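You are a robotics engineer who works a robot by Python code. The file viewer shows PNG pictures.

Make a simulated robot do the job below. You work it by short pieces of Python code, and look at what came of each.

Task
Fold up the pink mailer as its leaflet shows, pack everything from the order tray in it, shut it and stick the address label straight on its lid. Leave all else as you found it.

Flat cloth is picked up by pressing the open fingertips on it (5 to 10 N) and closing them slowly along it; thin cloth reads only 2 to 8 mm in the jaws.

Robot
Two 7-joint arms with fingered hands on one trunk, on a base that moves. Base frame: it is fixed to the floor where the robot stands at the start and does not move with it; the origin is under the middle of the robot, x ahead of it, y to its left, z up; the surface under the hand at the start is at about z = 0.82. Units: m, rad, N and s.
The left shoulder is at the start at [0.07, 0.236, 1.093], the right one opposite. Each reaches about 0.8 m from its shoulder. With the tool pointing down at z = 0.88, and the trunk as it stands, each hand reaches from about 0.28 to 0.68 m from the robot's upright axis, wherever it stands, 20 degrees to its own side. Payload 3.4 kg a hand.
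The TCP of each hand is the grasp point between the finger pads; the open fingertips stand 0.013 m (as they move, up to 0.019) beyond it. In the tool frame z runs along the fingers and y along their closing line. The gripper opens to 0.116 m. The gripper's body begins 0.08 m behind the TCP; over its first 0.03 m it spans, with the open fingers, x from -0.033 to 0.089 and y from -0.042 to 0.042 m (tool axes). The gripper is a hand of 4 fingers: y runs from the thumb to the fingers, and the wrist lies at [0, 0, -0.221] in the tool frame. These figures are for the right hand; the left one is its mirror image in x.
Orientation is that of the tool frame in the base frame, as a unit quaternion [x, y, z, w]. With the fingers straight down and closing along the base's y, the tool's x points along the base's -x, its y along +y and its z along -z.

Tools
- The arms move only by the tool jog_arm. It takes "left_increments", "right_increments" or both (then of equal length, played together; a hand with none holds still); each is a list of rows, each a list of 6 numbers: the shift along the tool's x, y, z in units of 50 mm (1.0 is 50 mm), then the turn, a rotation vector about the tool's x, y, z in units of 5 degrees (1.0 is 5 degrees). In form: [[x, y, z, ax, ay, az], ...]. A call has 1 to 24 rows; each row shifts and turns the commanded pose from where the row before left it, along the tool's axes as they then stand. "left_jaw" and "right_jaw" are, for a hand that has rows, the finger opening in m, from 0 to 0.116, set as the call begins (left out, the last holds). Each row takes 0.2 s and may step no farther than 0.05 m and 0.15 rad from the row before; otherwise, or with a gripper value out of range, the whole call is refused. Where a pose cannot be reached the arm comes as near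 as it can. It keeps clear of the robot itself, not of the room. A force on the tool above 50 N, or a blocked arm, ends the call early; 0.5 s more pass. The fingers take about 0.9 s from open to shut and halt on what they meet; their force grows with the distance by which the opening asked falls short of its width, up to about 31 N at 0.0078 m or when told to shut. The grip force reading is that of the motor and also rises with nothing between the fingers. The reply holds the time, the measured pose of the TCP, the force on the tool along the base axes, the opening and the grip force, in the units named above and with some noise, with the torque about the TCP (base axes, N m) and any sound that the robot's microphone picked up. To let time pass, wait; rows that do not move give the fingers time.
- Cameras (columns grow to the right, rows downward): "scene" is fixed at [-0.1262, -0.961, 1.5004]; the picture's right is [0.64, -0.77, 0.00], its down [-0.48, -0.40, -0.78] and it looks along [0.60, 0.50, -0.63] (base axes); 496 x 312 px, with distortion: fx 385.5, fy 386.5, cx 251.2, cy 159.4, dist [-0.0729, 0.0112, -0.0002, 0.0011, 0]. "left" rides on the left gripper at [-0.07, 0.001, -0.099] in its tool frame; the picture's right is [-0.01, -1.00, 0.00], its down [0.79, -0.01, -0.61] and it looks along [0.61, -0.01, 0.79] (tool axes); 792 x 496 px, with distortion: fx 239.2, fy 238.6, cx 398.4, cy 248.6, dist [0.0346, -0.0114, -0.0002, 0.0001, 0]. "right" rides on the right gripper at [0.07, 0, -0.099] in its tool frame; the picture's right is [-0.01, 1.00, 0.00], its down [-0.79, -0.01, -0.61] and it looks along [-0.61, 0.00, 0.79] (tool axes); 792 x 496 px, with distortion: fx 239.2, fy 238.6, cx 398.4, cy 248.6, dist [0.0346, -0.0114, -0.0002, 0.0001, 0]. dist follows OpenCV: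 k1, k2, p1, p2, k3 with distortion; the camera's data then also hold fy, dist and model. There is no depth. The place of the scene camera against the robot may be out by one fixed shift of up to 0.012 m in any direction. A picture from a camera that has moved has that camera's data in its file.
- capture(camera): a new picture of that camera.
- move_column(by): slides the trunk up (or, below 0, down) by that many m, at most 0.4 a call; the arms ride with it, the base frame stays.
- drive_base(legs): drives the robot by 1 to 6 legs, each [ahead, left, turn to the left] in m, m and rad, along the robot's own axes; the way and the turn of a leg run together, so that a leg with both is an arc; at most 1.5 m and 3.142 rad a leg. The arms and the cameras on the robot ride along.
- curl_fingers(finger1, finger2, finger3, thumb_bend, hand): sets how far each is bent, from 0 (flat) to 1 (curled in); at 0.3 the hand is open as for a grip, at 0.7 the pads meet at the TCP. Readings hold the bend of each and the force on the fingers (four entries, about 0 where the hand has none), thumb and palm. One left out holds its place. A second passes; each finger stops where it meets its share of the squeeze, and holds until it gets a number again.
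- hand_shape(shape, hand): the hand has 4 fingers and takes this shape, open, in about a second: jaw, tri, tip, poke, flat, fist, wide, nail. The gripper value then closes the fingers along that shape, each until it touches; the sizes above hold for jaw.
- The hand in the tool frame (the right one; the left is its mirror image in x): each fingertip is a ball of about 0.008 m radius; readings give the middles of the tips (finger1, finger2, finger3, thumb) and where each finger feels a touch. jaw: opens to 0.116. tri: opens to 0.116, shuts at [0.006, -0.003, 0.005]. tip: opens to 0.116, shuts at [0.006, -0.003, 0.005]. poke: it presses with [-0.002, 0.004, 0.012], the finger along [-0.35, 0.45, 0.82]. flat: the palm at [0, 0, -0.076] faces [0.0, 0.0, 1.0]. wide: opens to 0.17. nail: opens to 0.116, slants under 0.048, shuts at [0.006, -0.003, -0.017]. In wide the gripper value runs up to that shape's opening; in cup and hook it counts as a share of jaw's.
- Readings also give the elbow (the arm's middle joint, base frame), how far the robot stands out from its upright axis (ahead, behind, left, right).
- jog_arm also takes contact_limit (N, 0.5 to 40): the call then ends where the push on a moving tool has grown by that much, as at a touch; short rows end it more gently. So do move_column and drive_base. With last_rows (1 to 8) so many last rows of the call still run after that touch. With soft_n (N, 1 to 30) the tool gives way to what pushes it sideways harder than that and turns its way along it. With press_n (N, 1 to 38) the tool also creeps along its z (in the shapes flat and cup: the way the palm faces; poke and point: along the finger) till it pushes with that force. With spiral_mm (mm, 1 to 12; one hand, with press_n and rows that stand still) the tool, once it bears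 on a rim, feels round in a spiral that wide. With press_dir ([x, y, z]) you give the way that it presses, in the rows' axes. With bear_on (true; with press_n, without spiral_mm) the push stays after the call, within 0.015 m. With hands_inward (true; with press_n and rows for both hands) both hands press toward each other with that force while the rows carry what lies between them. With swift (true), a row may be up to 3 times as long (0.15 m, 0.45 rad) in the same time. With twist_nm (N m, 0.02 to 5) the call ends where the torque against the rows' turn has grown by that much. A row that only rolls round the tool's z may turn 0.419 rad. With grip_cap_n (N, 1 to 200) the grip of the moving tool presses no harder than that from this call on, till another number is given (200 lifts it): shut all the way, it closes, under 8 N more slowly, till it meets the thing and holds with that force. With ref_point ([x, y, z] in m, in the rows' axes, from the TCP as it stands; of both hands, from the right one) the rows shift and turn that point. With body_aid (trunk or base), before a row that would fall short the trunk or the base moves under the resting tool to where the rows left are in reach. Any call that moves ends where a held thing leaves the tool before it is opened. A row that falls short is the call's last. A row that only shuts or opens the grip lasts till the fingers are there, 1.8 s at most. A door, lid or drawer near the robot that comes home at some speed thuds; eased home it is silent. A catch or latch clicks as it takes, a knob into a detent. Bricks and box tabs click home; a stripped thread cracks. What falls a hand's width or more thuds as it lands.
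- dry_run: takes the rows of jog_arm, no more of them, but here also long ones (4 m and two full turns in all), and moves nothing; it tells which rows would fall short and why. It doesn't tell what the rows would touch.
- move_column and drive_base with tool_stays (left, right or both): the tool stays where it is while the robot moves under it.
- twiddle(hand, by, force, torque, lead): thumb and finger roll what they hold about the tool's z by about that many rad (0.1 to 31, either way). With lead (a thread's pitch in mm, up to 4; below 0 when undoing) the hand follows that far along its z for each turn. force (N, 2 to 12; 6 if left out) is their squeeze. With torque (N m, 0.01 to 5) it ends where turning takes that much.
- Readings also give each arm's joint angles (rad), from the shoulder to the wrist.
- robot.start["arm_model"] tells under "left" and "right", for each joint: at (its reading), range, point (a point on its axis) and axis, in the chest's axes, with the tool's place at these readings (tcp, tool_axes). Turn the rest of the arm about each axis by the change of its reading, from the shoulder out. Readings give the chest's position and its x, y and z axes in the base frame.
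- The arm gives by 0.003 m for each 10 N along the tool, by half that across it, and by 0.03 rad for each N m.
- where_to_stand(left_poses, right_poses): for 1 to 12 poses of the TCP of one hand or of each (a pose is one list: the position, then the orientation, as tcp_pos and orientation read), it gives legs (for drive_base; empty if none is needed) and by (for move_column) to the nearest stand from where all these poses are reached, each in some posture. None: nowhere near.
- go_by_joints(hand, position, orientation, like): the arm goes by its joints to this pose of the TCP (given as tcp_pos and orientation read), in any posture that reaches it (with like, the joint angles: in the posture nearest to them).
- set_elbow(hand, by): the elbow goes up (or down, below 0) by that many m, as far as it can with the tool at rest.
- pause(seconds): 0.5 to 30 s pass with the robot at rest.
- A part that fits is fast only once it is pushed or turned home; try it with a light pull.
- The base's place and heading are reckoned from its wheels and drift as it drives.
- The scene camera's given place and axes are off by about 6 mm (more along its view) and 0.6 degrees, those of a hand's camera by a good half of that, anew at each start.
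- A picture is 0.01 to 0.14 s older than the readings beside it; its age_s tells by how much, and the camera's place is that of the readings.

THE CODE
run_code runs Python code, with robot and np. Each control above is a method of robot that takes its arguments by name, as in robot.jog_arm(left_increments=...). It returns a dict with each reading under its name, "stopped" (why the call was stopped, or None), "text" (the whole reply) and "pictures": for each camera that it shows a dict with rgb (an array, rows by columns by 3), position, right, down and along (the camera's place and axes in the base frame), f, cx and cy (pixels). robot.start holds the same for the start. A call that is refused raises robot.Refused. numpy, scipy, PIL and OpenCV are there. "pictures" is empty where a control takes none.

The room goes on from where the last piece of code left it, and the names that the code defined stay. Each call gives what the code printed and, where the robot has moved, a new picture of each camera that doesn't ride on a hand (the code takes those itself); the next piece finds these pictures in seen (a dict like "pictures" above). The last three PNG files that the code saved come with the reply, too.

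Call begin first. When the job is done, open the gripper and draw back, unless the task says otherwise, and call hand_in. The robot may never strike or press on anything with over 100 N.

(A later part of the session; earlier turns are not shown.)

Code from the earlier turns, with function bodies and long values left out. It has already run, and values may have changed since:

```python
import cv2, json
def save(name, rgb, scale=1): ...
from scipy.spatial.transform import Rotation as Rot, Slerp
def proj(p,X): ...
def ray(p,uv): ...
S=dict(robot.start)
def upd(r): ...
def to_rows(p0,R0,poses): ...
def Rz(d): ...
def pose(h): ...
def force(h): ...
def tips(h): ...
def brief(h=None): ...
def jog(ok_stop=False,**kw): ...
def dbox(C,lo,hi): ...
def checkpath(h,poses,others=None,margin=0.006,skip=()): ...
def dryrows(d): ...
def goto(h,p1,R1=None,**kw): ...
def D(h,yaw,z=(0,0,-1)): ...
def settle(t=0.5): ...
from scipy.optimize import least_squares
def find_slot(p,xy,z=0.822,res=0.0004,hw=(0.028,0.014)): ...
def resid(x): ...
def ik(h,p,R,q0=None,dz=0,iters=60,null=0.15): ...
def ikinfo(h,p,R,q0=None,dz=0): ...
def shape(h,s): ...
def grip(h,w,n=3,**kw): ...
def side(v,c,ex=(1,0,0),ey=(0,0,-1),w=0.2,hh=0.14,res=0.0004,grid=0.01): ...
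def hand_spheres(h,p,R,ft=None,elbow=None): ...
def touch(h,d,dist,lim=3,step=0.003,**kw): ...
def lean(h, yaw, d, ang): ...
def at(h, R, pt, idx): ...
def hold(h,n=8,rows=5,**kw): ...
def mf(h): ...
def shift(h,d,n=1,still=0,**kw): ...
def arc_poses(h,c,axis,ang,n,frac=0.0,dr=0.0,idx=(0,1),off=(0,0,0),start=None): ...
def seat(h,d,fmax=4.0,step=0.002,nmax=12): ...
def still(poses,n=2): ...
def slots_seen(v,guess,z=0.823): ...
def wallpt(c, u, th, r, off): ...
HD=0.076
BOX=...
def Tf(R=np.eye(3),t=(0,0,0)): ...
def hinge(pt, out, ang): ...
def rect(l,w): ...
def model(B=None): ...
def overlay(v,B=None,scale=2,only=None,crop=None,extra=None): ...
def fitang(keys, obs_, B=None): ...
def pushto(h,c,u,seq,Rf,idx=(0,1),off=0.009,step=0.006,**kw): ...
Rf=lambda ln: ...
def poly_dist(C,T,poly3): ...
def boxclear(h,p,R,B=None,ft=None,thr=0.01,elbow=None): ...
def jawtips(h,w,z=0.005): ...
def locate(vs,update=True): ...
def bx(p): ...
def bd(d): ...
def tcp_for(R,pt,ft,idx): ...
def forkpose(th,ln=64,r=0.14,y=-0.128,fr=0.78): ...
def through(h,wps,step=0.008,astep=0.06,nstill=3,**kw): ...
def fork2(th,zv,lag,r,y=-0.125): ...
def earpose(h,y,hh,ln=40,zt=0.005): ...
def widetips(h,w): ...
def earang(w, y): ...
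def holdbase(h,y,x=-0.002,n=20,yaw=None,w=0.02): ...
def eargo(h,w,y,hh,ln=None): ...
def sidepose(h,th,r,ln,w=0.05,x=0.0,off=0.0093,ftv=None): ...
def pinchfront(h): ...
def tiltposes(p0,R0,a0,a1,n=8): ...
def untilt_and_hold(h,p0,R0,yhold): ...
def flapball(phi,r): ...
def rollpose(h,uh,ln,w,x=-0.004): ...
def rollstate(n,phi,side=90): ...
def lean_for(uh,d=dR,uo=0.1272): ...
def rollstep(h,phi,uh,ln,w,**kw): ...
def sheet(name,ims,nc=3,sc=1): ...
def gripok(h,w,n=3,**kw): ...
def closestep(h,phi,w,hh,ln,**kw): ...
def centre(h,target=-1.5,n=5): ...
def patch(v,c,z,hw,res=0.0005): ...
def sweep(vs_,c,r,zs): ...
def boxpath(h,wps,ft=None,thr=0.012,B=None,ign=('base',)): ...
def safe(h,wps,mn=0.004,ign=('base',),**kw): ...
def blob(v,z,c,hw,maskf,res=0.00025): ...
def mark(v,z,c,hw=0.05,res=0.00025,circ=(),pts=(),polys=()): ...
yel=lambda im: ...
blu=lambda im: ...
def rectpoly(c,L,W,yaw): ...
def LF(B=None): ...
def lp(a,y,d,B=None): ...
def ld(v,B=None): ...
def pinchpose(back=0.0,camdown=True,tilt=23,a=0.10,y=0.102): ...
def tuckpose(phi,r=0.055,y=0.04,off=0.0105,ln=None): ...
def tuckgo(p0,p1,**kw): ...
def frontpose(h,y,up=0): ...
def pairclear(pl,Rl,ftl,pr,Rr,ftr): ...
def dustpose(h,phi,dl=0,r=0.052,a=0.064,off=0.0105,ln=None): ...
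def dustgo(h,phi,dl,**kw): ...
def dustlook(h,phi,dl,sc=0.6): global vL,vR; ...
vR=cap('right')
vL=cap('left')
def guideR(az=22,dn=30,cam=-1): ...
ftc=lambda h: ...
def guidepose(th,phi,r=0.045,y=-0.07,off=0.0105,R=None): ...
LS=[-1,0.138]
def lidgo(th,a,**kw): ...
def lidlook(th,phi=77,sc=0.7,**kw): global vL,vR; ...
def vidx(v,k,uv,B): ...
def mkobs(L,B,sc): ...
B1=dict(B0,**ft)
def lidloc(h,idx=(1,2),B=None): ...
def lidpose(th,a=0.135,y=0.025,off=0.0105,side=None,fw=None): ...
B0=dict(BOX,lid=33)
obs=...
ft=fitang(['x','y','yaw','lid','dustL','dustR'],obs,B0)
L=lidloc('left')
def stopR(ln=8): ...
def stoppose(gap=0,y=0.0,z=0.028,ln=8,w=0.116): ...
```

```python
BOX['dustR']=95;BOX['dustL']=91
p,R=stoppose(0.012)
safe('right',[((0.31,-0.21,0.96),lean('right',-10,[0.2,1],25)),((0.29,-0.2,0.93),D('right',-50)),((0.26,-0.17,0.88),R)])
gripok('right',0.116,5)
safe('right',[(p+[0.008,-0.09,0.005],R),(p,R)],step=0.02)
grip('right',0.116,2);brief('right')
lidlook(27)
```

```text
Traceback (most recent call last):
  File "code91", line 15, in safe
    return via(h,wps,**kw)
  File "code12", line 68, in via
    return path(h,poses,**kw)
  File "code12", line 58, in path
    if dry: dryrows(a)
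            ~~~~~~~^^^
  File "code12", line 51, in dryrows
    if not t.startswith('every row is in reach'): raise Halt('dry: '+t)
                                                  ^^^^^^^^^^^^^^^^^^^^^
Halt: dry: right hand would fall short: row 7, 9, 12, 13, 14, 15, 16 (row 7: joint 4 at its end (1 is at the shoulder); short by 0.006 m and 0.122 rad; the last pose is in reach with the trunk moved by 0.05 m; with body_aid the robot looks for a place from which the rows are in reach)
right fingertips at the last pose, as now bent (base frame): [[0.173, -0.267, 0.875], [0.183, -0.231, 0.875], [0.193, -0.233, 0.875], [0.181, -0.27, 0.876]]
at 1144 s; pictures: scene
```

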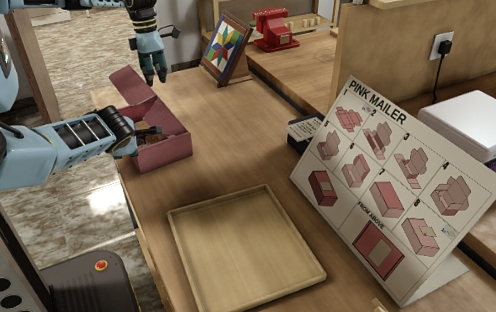

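```python
r=robot.move_column(by=0.04,tool_stays='left');upd(r);print(r['stopped']);brief()
p,R=stoppose(0.012);R0=stopR(0)
safe('right',[((0.33,-0.21,0.98),lean('right',-10,[0.2,1],25)),((0.34,-0.23,0.93),D('right',-40)),((0.30,-0.22,0.87),R0),((0.255,-0.17,0.855),R0)])
gripok('right',0.116,5)
safe('right',[((0.238,-0.13,0.85),stopR(3)),(p+[0.003,-0.05,0.003],R),(p,R)],step=0.02)
grip('right',0.116,2);brief('right')
lidlook(27)
```

```text
None
left p [0.4519 0.0215 1.0049] z [ 0.01 -0.14 -0.99] y [-0.02  0.99 -0.14] F [1.2 0.5 0.3] w 0.0001 ff [0.0, 0.0, 0.0, 0.1, 0.0, 0.0] J [ 1.23  0.44 -1.37  1.7  -1.83  1.52 -0.34] elb [0.31 0.33 1.21]
right p [ 0.3161 -0.1503  0.9965] z [ 0.18  0.74 -0.64] y [-0.16 -0.63 -0.76] F [-0.6 -0.2  0.9] w 0.0 ff [0.0, 0.0, 0.1, 0.1, 0.0, 0.0] J [ 1.18  1.61 -1.81  2.4  -1.24  0.46 -1.06] elb [ 0.08 -0.51  1.28]
right p [ 0.2403 -0.0125  0.8441] z [ 0.14  0.02 -0.99] y [-0.99 -0.08 -0.14] F [-0.3 -0.  -0.2] w 0.1147 ff [0.1, 0.0, 0.0, 0.1, 0.1, 0.0] J [ 0.77  0.39 -1.77  2.07 -2.6   1.55  1.7 ] elb [ 0.25 -0.32  1.1 ]
at 1155 s; pictures: scene, a.png, b.png, c.png
```

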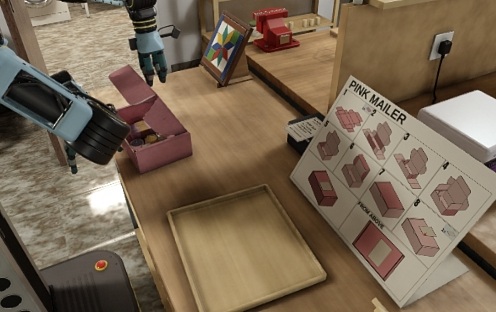

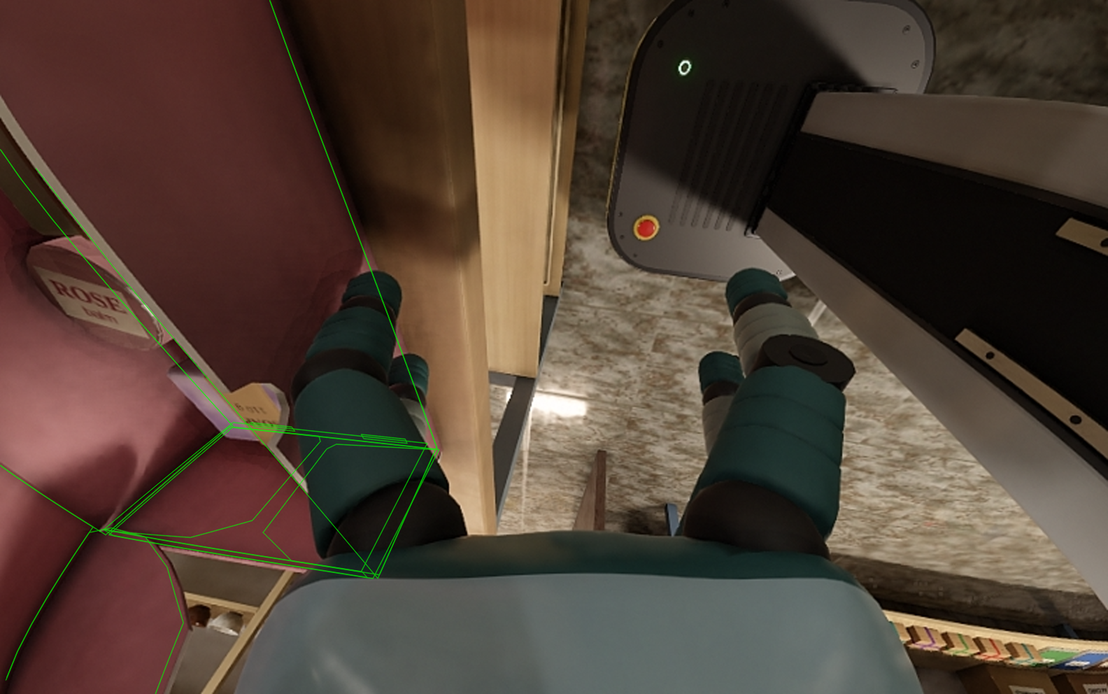

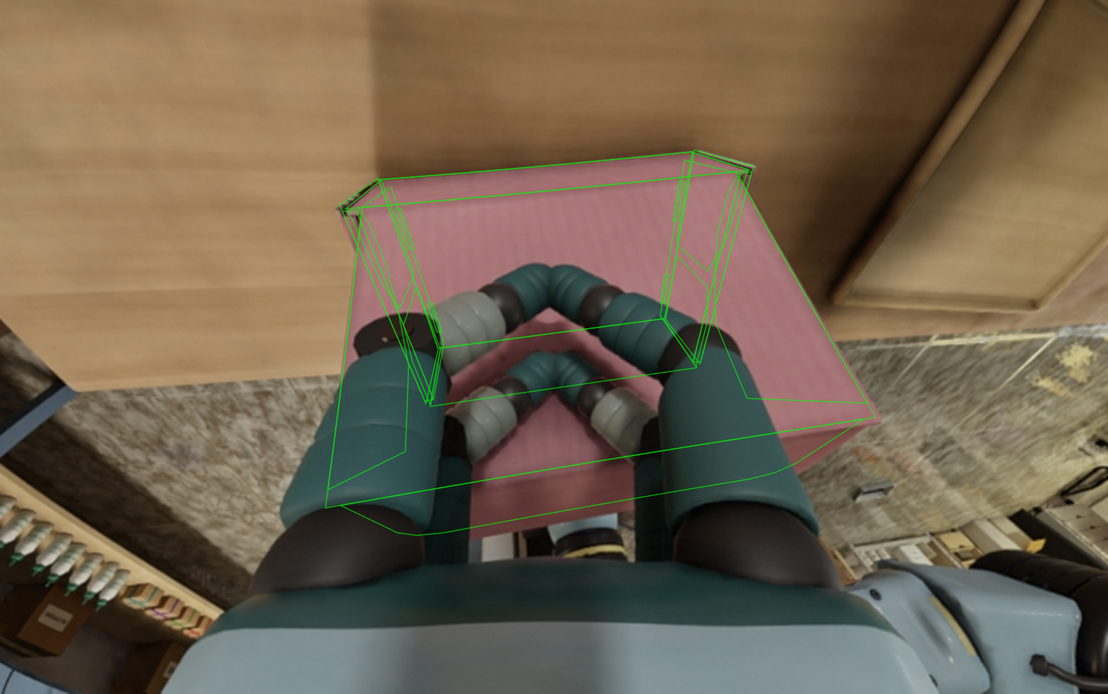

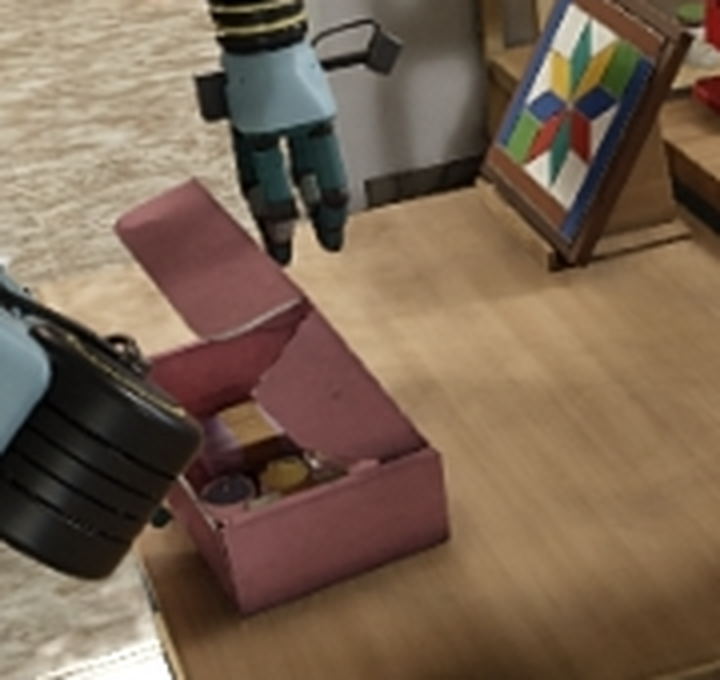

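```python
def both(PL,PR,nstill=3,margin=0.006,skip=(),**kw):
    PL=list(PL)+[PL[-1]]*nstill;PR=list(PR)+[PR[-1]]*nstill
    checkpath('left',PL,others=PR,margin=margin,skip=skip);checkpath('right',PR,others=PL,margin=margin,skip=skip)
    rl=to_rows(*pose('left'),PL);rr=to_rows(*pose('right'),PR);r=None
    for i in range(0,len(rl),24):
        a=dict(left_increments=rl[i:i+24],right_increments=rr[i:i+24]);dryrows(a);r=jog(**a,**kw)
        if r['stopped']: break
    return r
through('right',[stoppose(0.008,y=0.012),stoppose(0.0,y=0.012)],step=0.004)
print(mf('right').round(1),force('left').round(1))
pl,Rl=pose('left');pr,Rr=pose('right');c=bx([0,0,0]);PL=[];PR=[]
for f in np.linspace(0,1,15)[1:]:
    Q=Rz(-4.0*f);d=np.array([0.05*f,0,0])
    PL.append((c+Q.apply(pl-c)+d,Q*Rl));PR.append((c+Q.apply(pr-c)+d,Q*Rr))
both(PL,PR)
print(mf('right').round(1),mf('left').round(1))
BOX['x']+=0.05;BOX['yaw']-=4
lidlook(27)
```

```text
[-0.8 -0.2  0.7] [1.5 0.2 0.1]
[-3.1 -0.1  0.5] [1.5 0.3 0.5]
at 1161 s; pictures: scene, a.png, b.png, c.png
```

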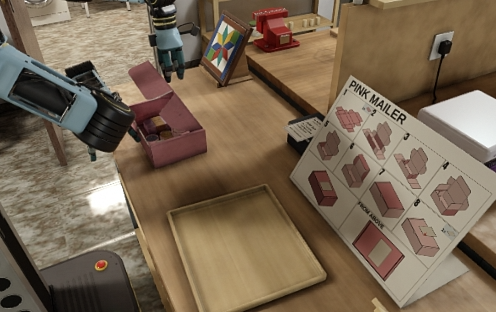

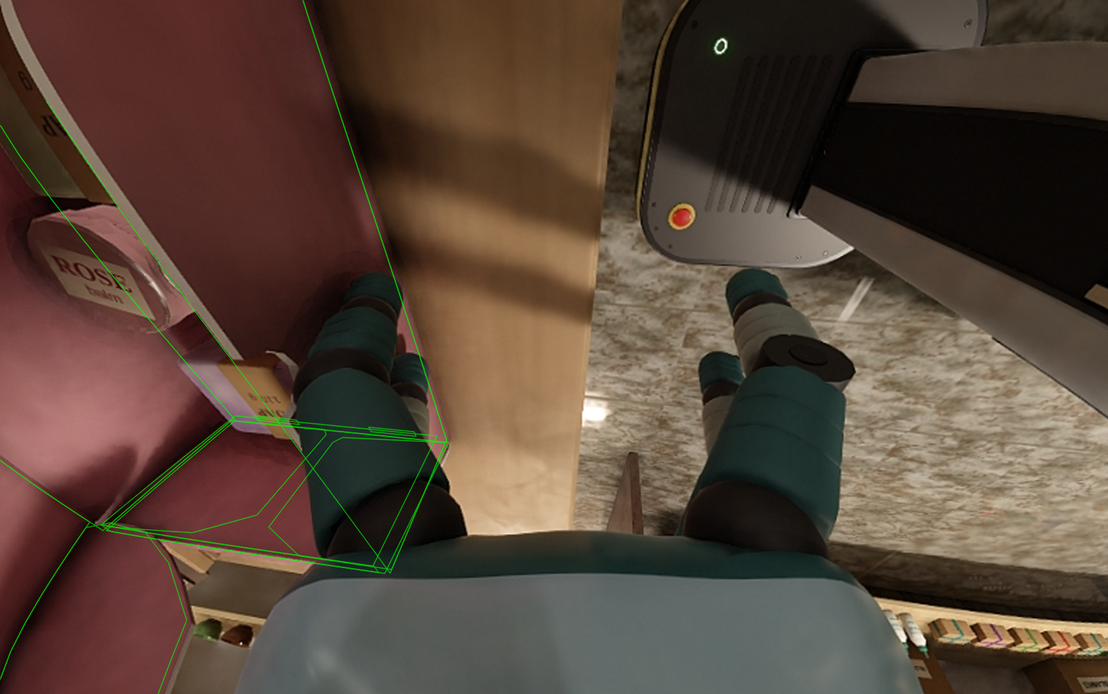

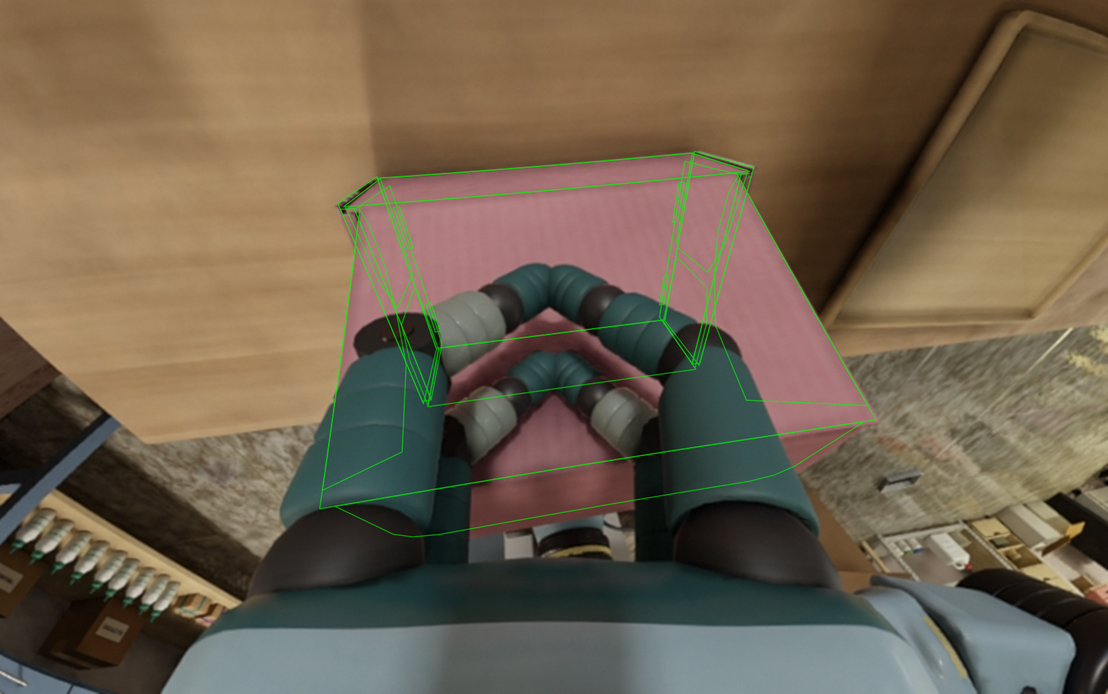

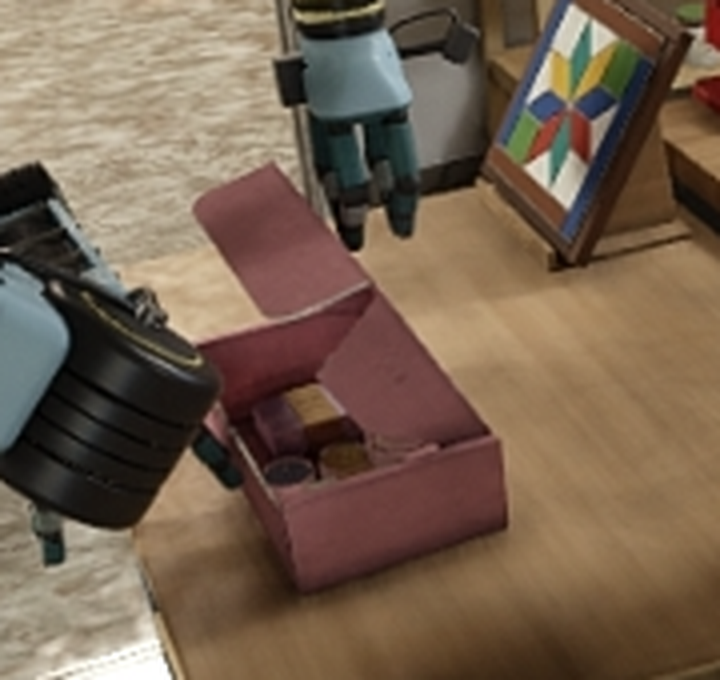

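```python
for th in (40,45,48,51,54): print(th,boxclear('right',*pose('right'),dict(BOX,lid=th),thr=0.03))
L=lidloc('left');print(L)
def lidpose(th,a=0.115,y=0.017,off=0.009,side=None,fw=None):
    B=dict(BOX,lid=th);t=lp(a,y,-off,B)
    if side is None: side=np.interp(th,[27,55],[8,10])
    if fw is None: fw=np.interp(th,[0,65,90],[0,0,8])
    R=Rot.from_rotvec(bd([0,-1,0])*np.deg2rad(fw))*lean('left',np.interp(th,[27,45],[-2.5,0.9]),bd([0,-1,0]),side)
    return t-R.apply([0.019,0,0.004]),R
LS[:]=[27,L[0]]
lidgo(33,L[0]);lidgo(39,L[0]);lidgo(45,L[0])
lidlook(45)
```

```text
40 {'base': (0.0215, 'tip'), 'front': (0.0019, 'tip')}
45 {'base': (0.0215, 'tip'), 'front': (0.0019, 'tip')}
48 {'base': (0.0215, 'tip'), 'front': (0.0019, 'tip')}
51 {'base': (0.0215, 'tip'), 'front': (0.0019, 'tip'), 'tuck': (0.0285, 'f')}
54 {'base': (0.0215, 'tip'), 'front': (0.0019, 'tip'), 'tuck': (0.0196, 'f')}
[ 0.1124  0.0185 -0.0085]
33 F [1.9 0.4 0.8] FR [-3.3  0.   0. ]
39 F [1.7 0.3 1.1] FR [-3.9  0.7  0.2]
45 F [2.2 0.7 1.4] FR [-2.8  0.9 -0.1]
at 1164 s; pictures: scene, a.png, b.png, c.png
```

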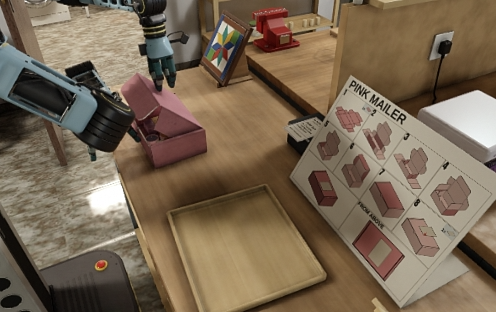

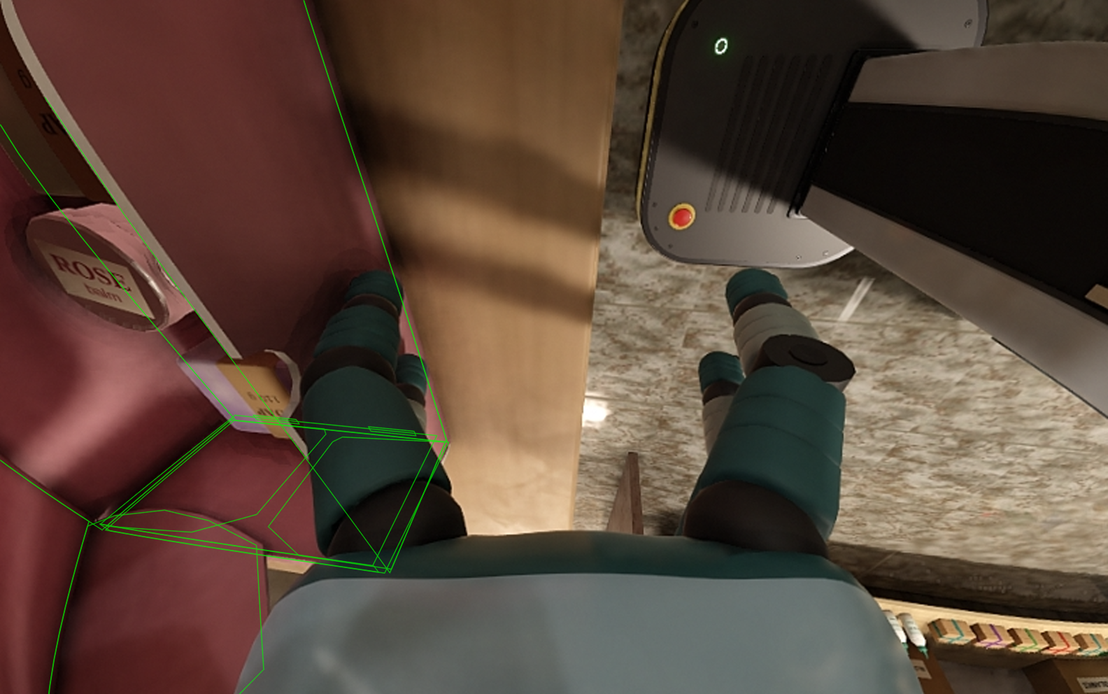

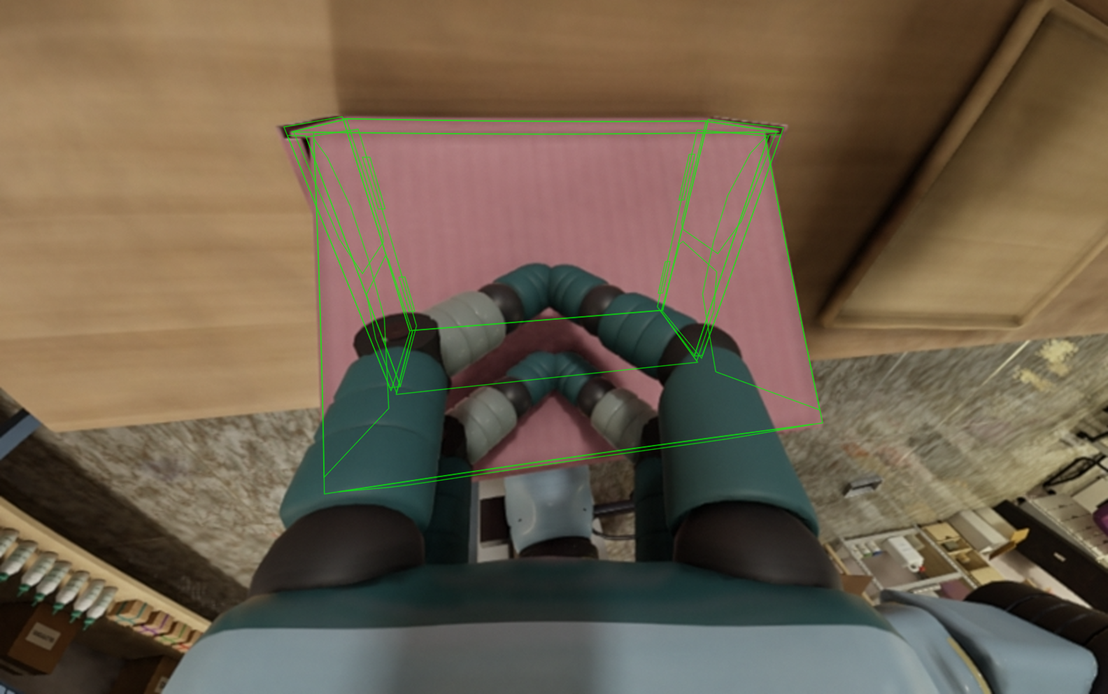

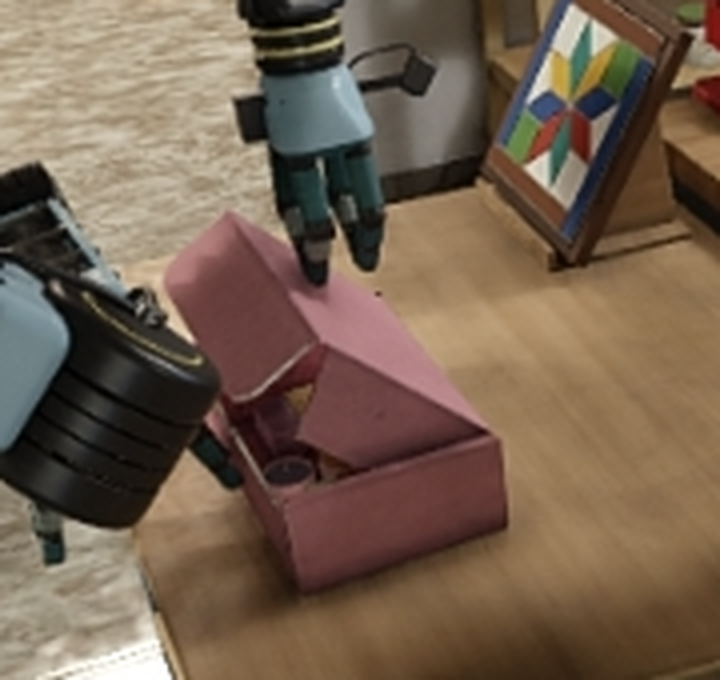

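```python
lidgo(51,L[0]);lidgo(57,L[0]);lidgo(56,L[0])
def guide2(th,phi,r=0.047,y=0.008,off=0.0105,ln=8,w=0.1147):
    B=dict(BOX,lid=th);f=np.deg2rad(phi);R=stopR(ln)
    t=lp(0.149+r*np.cos(f)+off*np.sin(f),y,r*np.sin(f)-off*np.cos(f),B)
    return t-R.apply([0,-(w/2+0.008),0.005]),R
BOX['lid']=56
pr,Rr=pose('right');p,R=guide2(56,70)
for q in (guide2(56,70),guide2(56,105),guide2(66,100)): ikinfo('right',*q)
way=[(pr+[-0.03,0,0.005],Rr),((pr[0]-0.036,pr[1],0.90),R),((pr[0]-0.036,pr[1],p[2]),R),(p,R)]
safe('right',way,mn=0.001,step=0.012)
grip('right',0.116,2);brief()
lidlook(56)
```

```text
51 F [1.9 0.3 0.5] FR [-2.5  0.1 -0.6]
57 F [1.7 0.4 1.4] FR [-1.8 -0.1 -0.4]
56 F [ 0.3 -0.4  1.4] FR [-1.2  0.6  0.4]
right err 0.0000 q [ 1.36  0.3  -1.81  2.14 -2.04  1.48  1.89] margin 0.37 j4 elb [ 0.33 -0.29  1.23]
right err 0.0000 q [ 1.29  0.32 -1.8   2.06 -2.1   1.46  1.8 ] margin 0.46 j4 elb [ 0.33 -0.29  1.21]
right err 0.0000 q [ 1.23  0.31 -1.84  2.04 -2.17  1.44  1.82] margin 0.48 j4 elb [ 0.32 -0.29  1.19]
box clearance {'front': (0.0099, 'tip', [0.291, 0.009, 0.847]), 'tuck': (0.0063, 'tip', [0.296, 0.005, 0.957])}
left p [0.4595 0.0172 0.9719] z [ 0.   -0.18 -0.98] y [-0.02  0.98 -0.18] F [-0.3 -0.   0.5] w 0.0001 ff [0.1, 0.1, 0.0, 0.1, 0.1, 0.0] J [ 1.17  0.44 -1.4   1.64 -1.86  1.43 -0.39] elb [0.31 0.33 1.19]
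right p [0.2966 0.0056 0.9575] z [ 0.14  0.01 -0.99] y [-0.99 -0.01 -0.14] F [ 0.2 -0.   0.1] w 0.1154 ff [0.0, 0.0, 0.0, 0.1, 0.0, 0.0] J [ 1.06  0.33 -1.58  2.14 -2.22  1.71  1.76] elb [ 0.3  -0.3   1.16]
at 1172 s; pictures: scene, a.png, b.png, c.png
```

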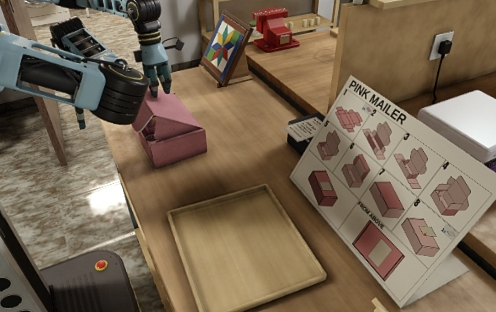

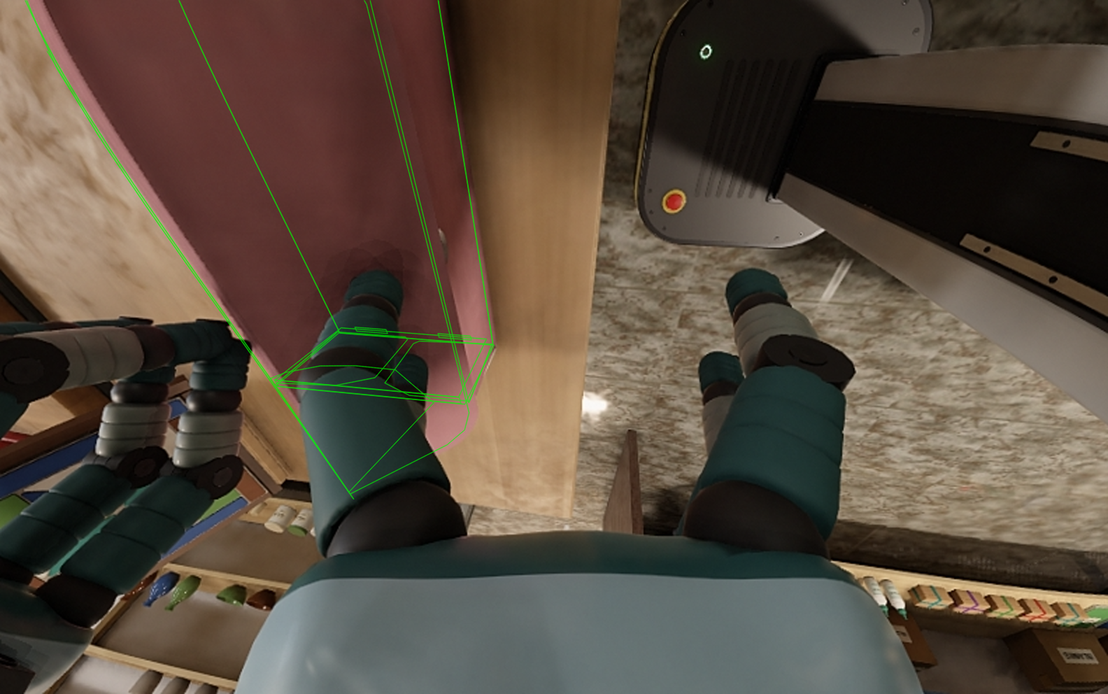

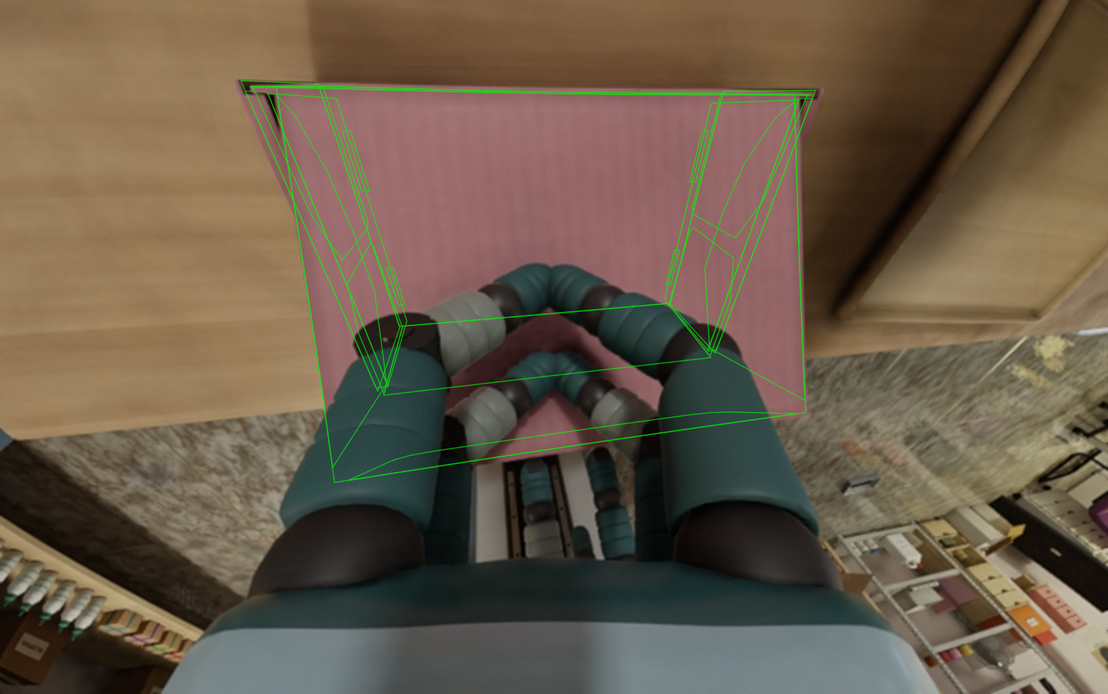

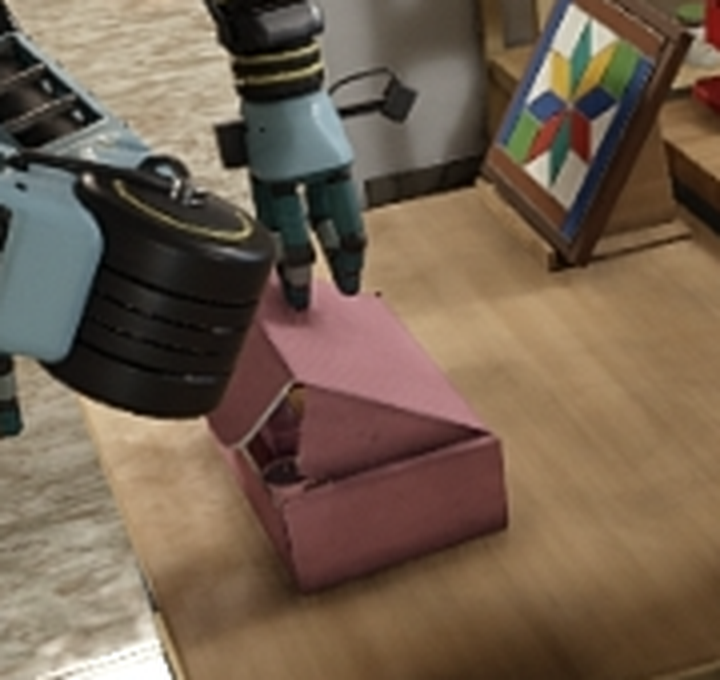

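```python
GS=[56,70]
def guidego(phi):
    th,p0=GS;n=max(1,int(abs(phi-p0)/3))
    through('right',[guide2(th,x) for x in np.linspace(p0,phi,n+1)[1:]],step=0.005)
    GS[1]=phi;print(phi,'FR',mf('right').round(1),'FL',force('left').round(1),np.array(S['right_fingertips'])[2:,1])
guidego(85);guidego(95);guidego(105)
lidlook(56,105)
```

```text
85 FR [-0.7 -0.5  1.4] FL [ 0.2 -0.2  0.1] [-0.065 -0.066]
95 FR [-1.8  0.3  1.3] FL [-0.1  0.4  0. ] [-0.0658 -0.0661]
105 FR [-1.8 -0.4  1.3] FL [-0.4 -0.3 -0.2] [-0.0658 -0.0658]
at 1177 s; pictures: scene, a.png, b.png, c.png
```

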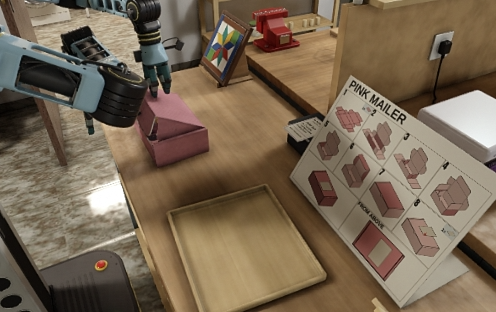

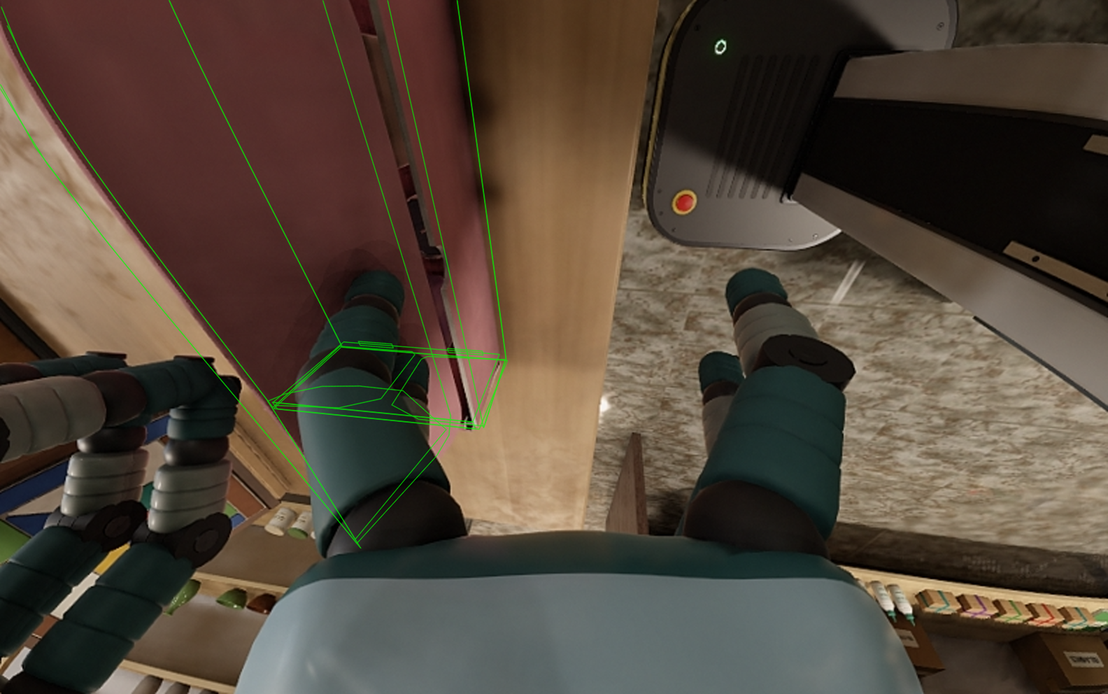

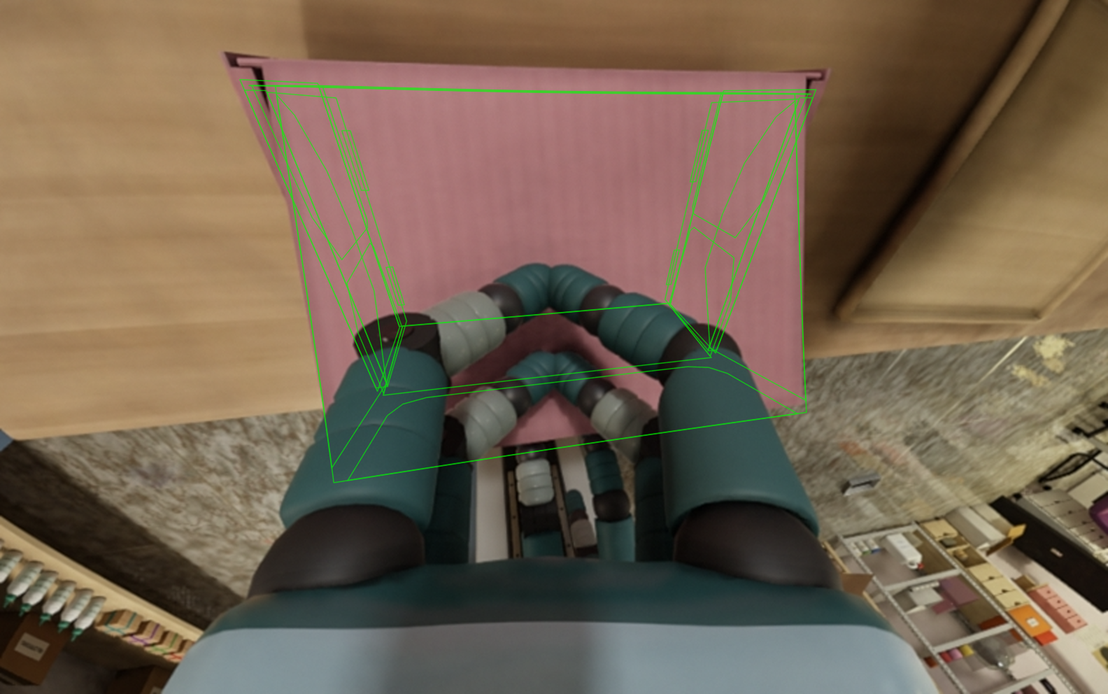

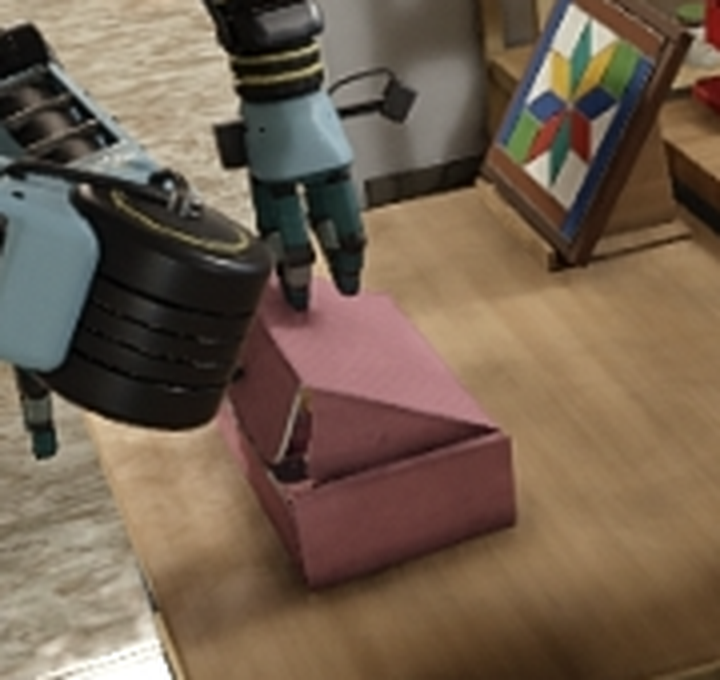

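```python
def edgeres(v,P0,P1,uv):
    d=ray(v,uv)[0];e=(P1-P0)/np.linalg.norm(P1-P0);n=np.cross(d,e);n/=np.linalg.norm(n)
    return (P0-v['position'])@n
def pp_(F,k,pts): return (F[k]@np.array([[*q,1] for q in pts]).T).T[:,:3]
TH=0.0025
EDG={'fin':('front',[(0.0755,-.1,0),(0.0755,.1,0)]),'fout':('front',[(0.0755,-.1,-TH),(0.0755,.1,-TH)]),
 'tip':('tuck',[(0.069,-.1,-TH),(0.069,.1,-TH)]),'crease':('lid',[(0.149+0.001,-.1,-TH),(0.149+0.001,.1,-TH)]),
 'fbot':('front',[(0,-.1,-TH),(0,.1,-TH)]),'btop':('back',[(0.076,-.1,-TH),(0.076,.1,-TH)])}
def fitedges(keys,eo,po,B):
    B=dict(B)
    def f(x):
        B.update(zip(keys,x));F,Wp=model(B);r=[]
        for v,e,uv in eo:
            P=pp_(F,*EDG[e]);r.append(edgeres(v,P[0],P[1],uv))
        for v,k,q,uv in po:
            P=pp_(F,k,[q])[0];d=ray(v,uv)[0];e=P-v['position'];r+=list(e-d*(e@d))
        return np.array(r)*1000
    s=least_squares(f,[B[k] for k in keys],x_scale=[0.001 if k in 'xyz' else 1 for k in keys]);f(s.x)
    print({k:round(float(x),4) for k,x in zip(keys,s.x)},s.fun.round(1));return B
save('a.png',cv2.convertScaleAbs(vR['rgb'][0:340,180:420],alpha=1.8),3)
save('b.png',np.hstack([vL['rgb'][20:100,140:240],vL['rgb'][20:100,520:620]]),5)
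```

```text
at 1177 s; pictures: a.png, b.png
```

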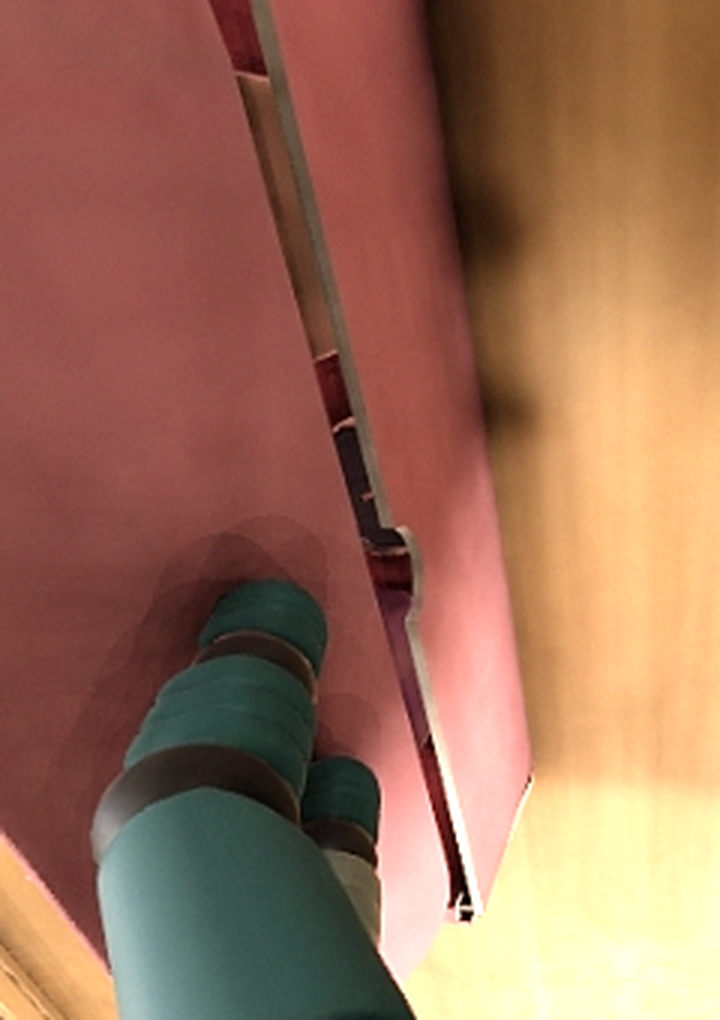

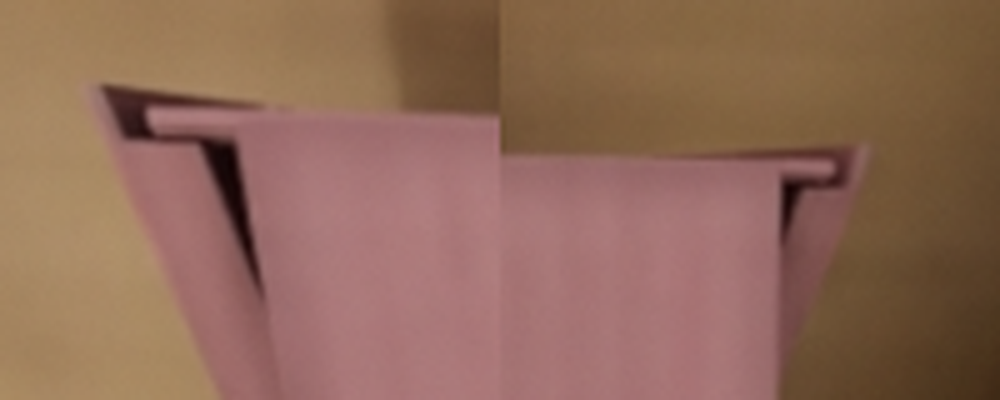

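```python
cR=lambda u,v:np.array([180+(u+0.5)/3-0.5,(v+0.5)/3-0.5])
cL=lambda u,v:np.array([(140+(u+0.5)/5-0.5) if u<500 else (520+(u-500+0.5)/5-0.5),20+(v+0.5)/5-0.5])
eo=[(vR,'fin',cR(268,72)),(vR,'fin',cR(337,352)),(vR,'fin',cR(432,735)),(vR,'fout',cR(290,72)),(vR,'fout',cR(357,352)),(vR,'fout',cR(443,735)),
    (vR,'tip',cR(234,74)),(vR,'tip',cR(314,360)),(vR,'tip',cR(420,748)),(vR,'fbot',cR(462,250)),(vR,'fbot',cR(520,680)),
    (vR,'crease',np.array([130,208])/1.4),(vR,'crease',np.array([40,92])/1.4),(vL,'crease',np.array([545,443])/1.4),
    (vL,'btop',cL(400,111)),(vL,'btop',cL(600,157))]
po=[(vL,'sideL',(0.075,-0.077,-TH),cL(85,83)),(vL,'sideR',(0.075,0.077,-TH),cL(872,146))]
F_,_=model();print(pp_(F_,'sideL',[(0.075,-0.077,0)]),pp_(F_,'sideR',[(0.075,0.077,0)]))
B2=fitedges(['x','y','yaw','front','back','lid','tuck'],eo,po,dict(BOX,lid=58,tuck=100))
F_,_=model(B2)
for e in EDG: print(e,pp_(F_,*EDG[e]).round(4).tolist())
print(tips('right')[2:],tips('left')[1:3],lidloc('left',B=B2))
print((np.linalg.inv(F_['tuck'])@np.r_[tips('right')[2:].mean(0),1])[:3])
```

```text
[[0.5293 0.119  0.897 ]] [[ 0.5329 -0.1169  0.897 ]]
{'x': 0.4611, 'y': -0.0004, 'yaw': 0.713, 'front': 85.7954, 'back': 92.4883, 'lid': 57.8876, 'tuck': 100.1508} [ 0.3  0.4  0.5 -0.5 -0.7  0.1 -0.4 -0.   0.4 -1.   0.2  1.1 -0.4  1.8 -0.6 -0.8 -0.2 -0.5 -0.2 -0.6  0.5 -0.5]
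fin [[0.3783, 0.0985, 0.8973], [0.3808, -0.1014, 0.8973]]
fout [[0.3759, 0.0985, 0.8971], [0.3783, -0.1015, 0.8971]]
tip [[0.3802, -0.1014, 0.9074], [0.3777, 0.0985, 0.9074]]
crease [[0.4059, -0.1011, 0.9742], [0.4034, 0.0989, 0.9742]]
fbot [[0.3814, 0.0986, 0.8218], [0.3839, -0.1014, 0.8218]]
btop [[0.5376, -0.0995, 0.898], [0.5351, 0.1005, 0.898]]
[[ 0.3801  0.0264  0.9396]
 [ 0.3808 -0.0118  0.939 ]] [[0.4404 0.0197 0.9677]
 [0.4398 0.0112 0.9684]] [ 0.1159  0.0161 -0.0147]
[ 0.0383  0.0088 -0.0116]
at 1177 s; pictures: none, as the robot has not moved
```

```python
BOX.update(B2)
def lidpose(th,a=0.116,y=0.016,off=0.009,side=10,fw=None):
    B=dict(BOX,lid=th);t=lp(a,y,-off,B)
    if fw is None: fw=np.interp(th,[0,65,90],[0,0,8])
    R=Rot.from_rotvec(bd([0,-1,0])*np.deg2rad(fw))*lean('left',0.9,bd([0,-1,0]),side)
    return t-R.apply([0.019,0,0.004]),R
LS[:]=[55,0.116];lidgo(57.5,0.116)
through('right',[guide2(57.5,x,r=0.039) for x in (92,84,76,71)]+[guide2(57.5,71,r=0.053)],step=0.005)
print(force('left').round(1),mf('right').round(1))
def guidego(phi,**kw):
    th,p0=GS;n=max(1,int(abs(phi-p0)/3))
    through('right',[guide2(th,x,**kw) for x in np.linspace(p0,phi,n+1)[1:]],step=0.005)
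    GS[1]=phi;print(phi,'FR',mf('right').round(1),'FL',force('left').round(1))
GS[:]=[57.5,71];guidego(90,r=0.053);guidego(100,r=0.053);guidego(107,r=0.053)
lidlook(57.5,106)
save('c.png',cv2.convertScaleAbs(vR['rgb'][0:340,180:420],alpha=1.8),3)
```

```text
57.5 F [1.4 0.2 1.6] FR [-4.2 -0.2 -0.7]
[0.6 0.3 1.1] [-0.2 -0.3  0.3]
90 FR [-1.1 -0.2  0.9] FL [-0.6 -0.6  0.1]
100 FR [-2.   0.1  1.1] FL [ 0.1 -0.3 -0.4]
107 FR [-2.3  0.3  1.2] FL [-0.9 -0.5 -0.2]
at 1185 s; pictures: scene, a.png, b.png, c.png
```

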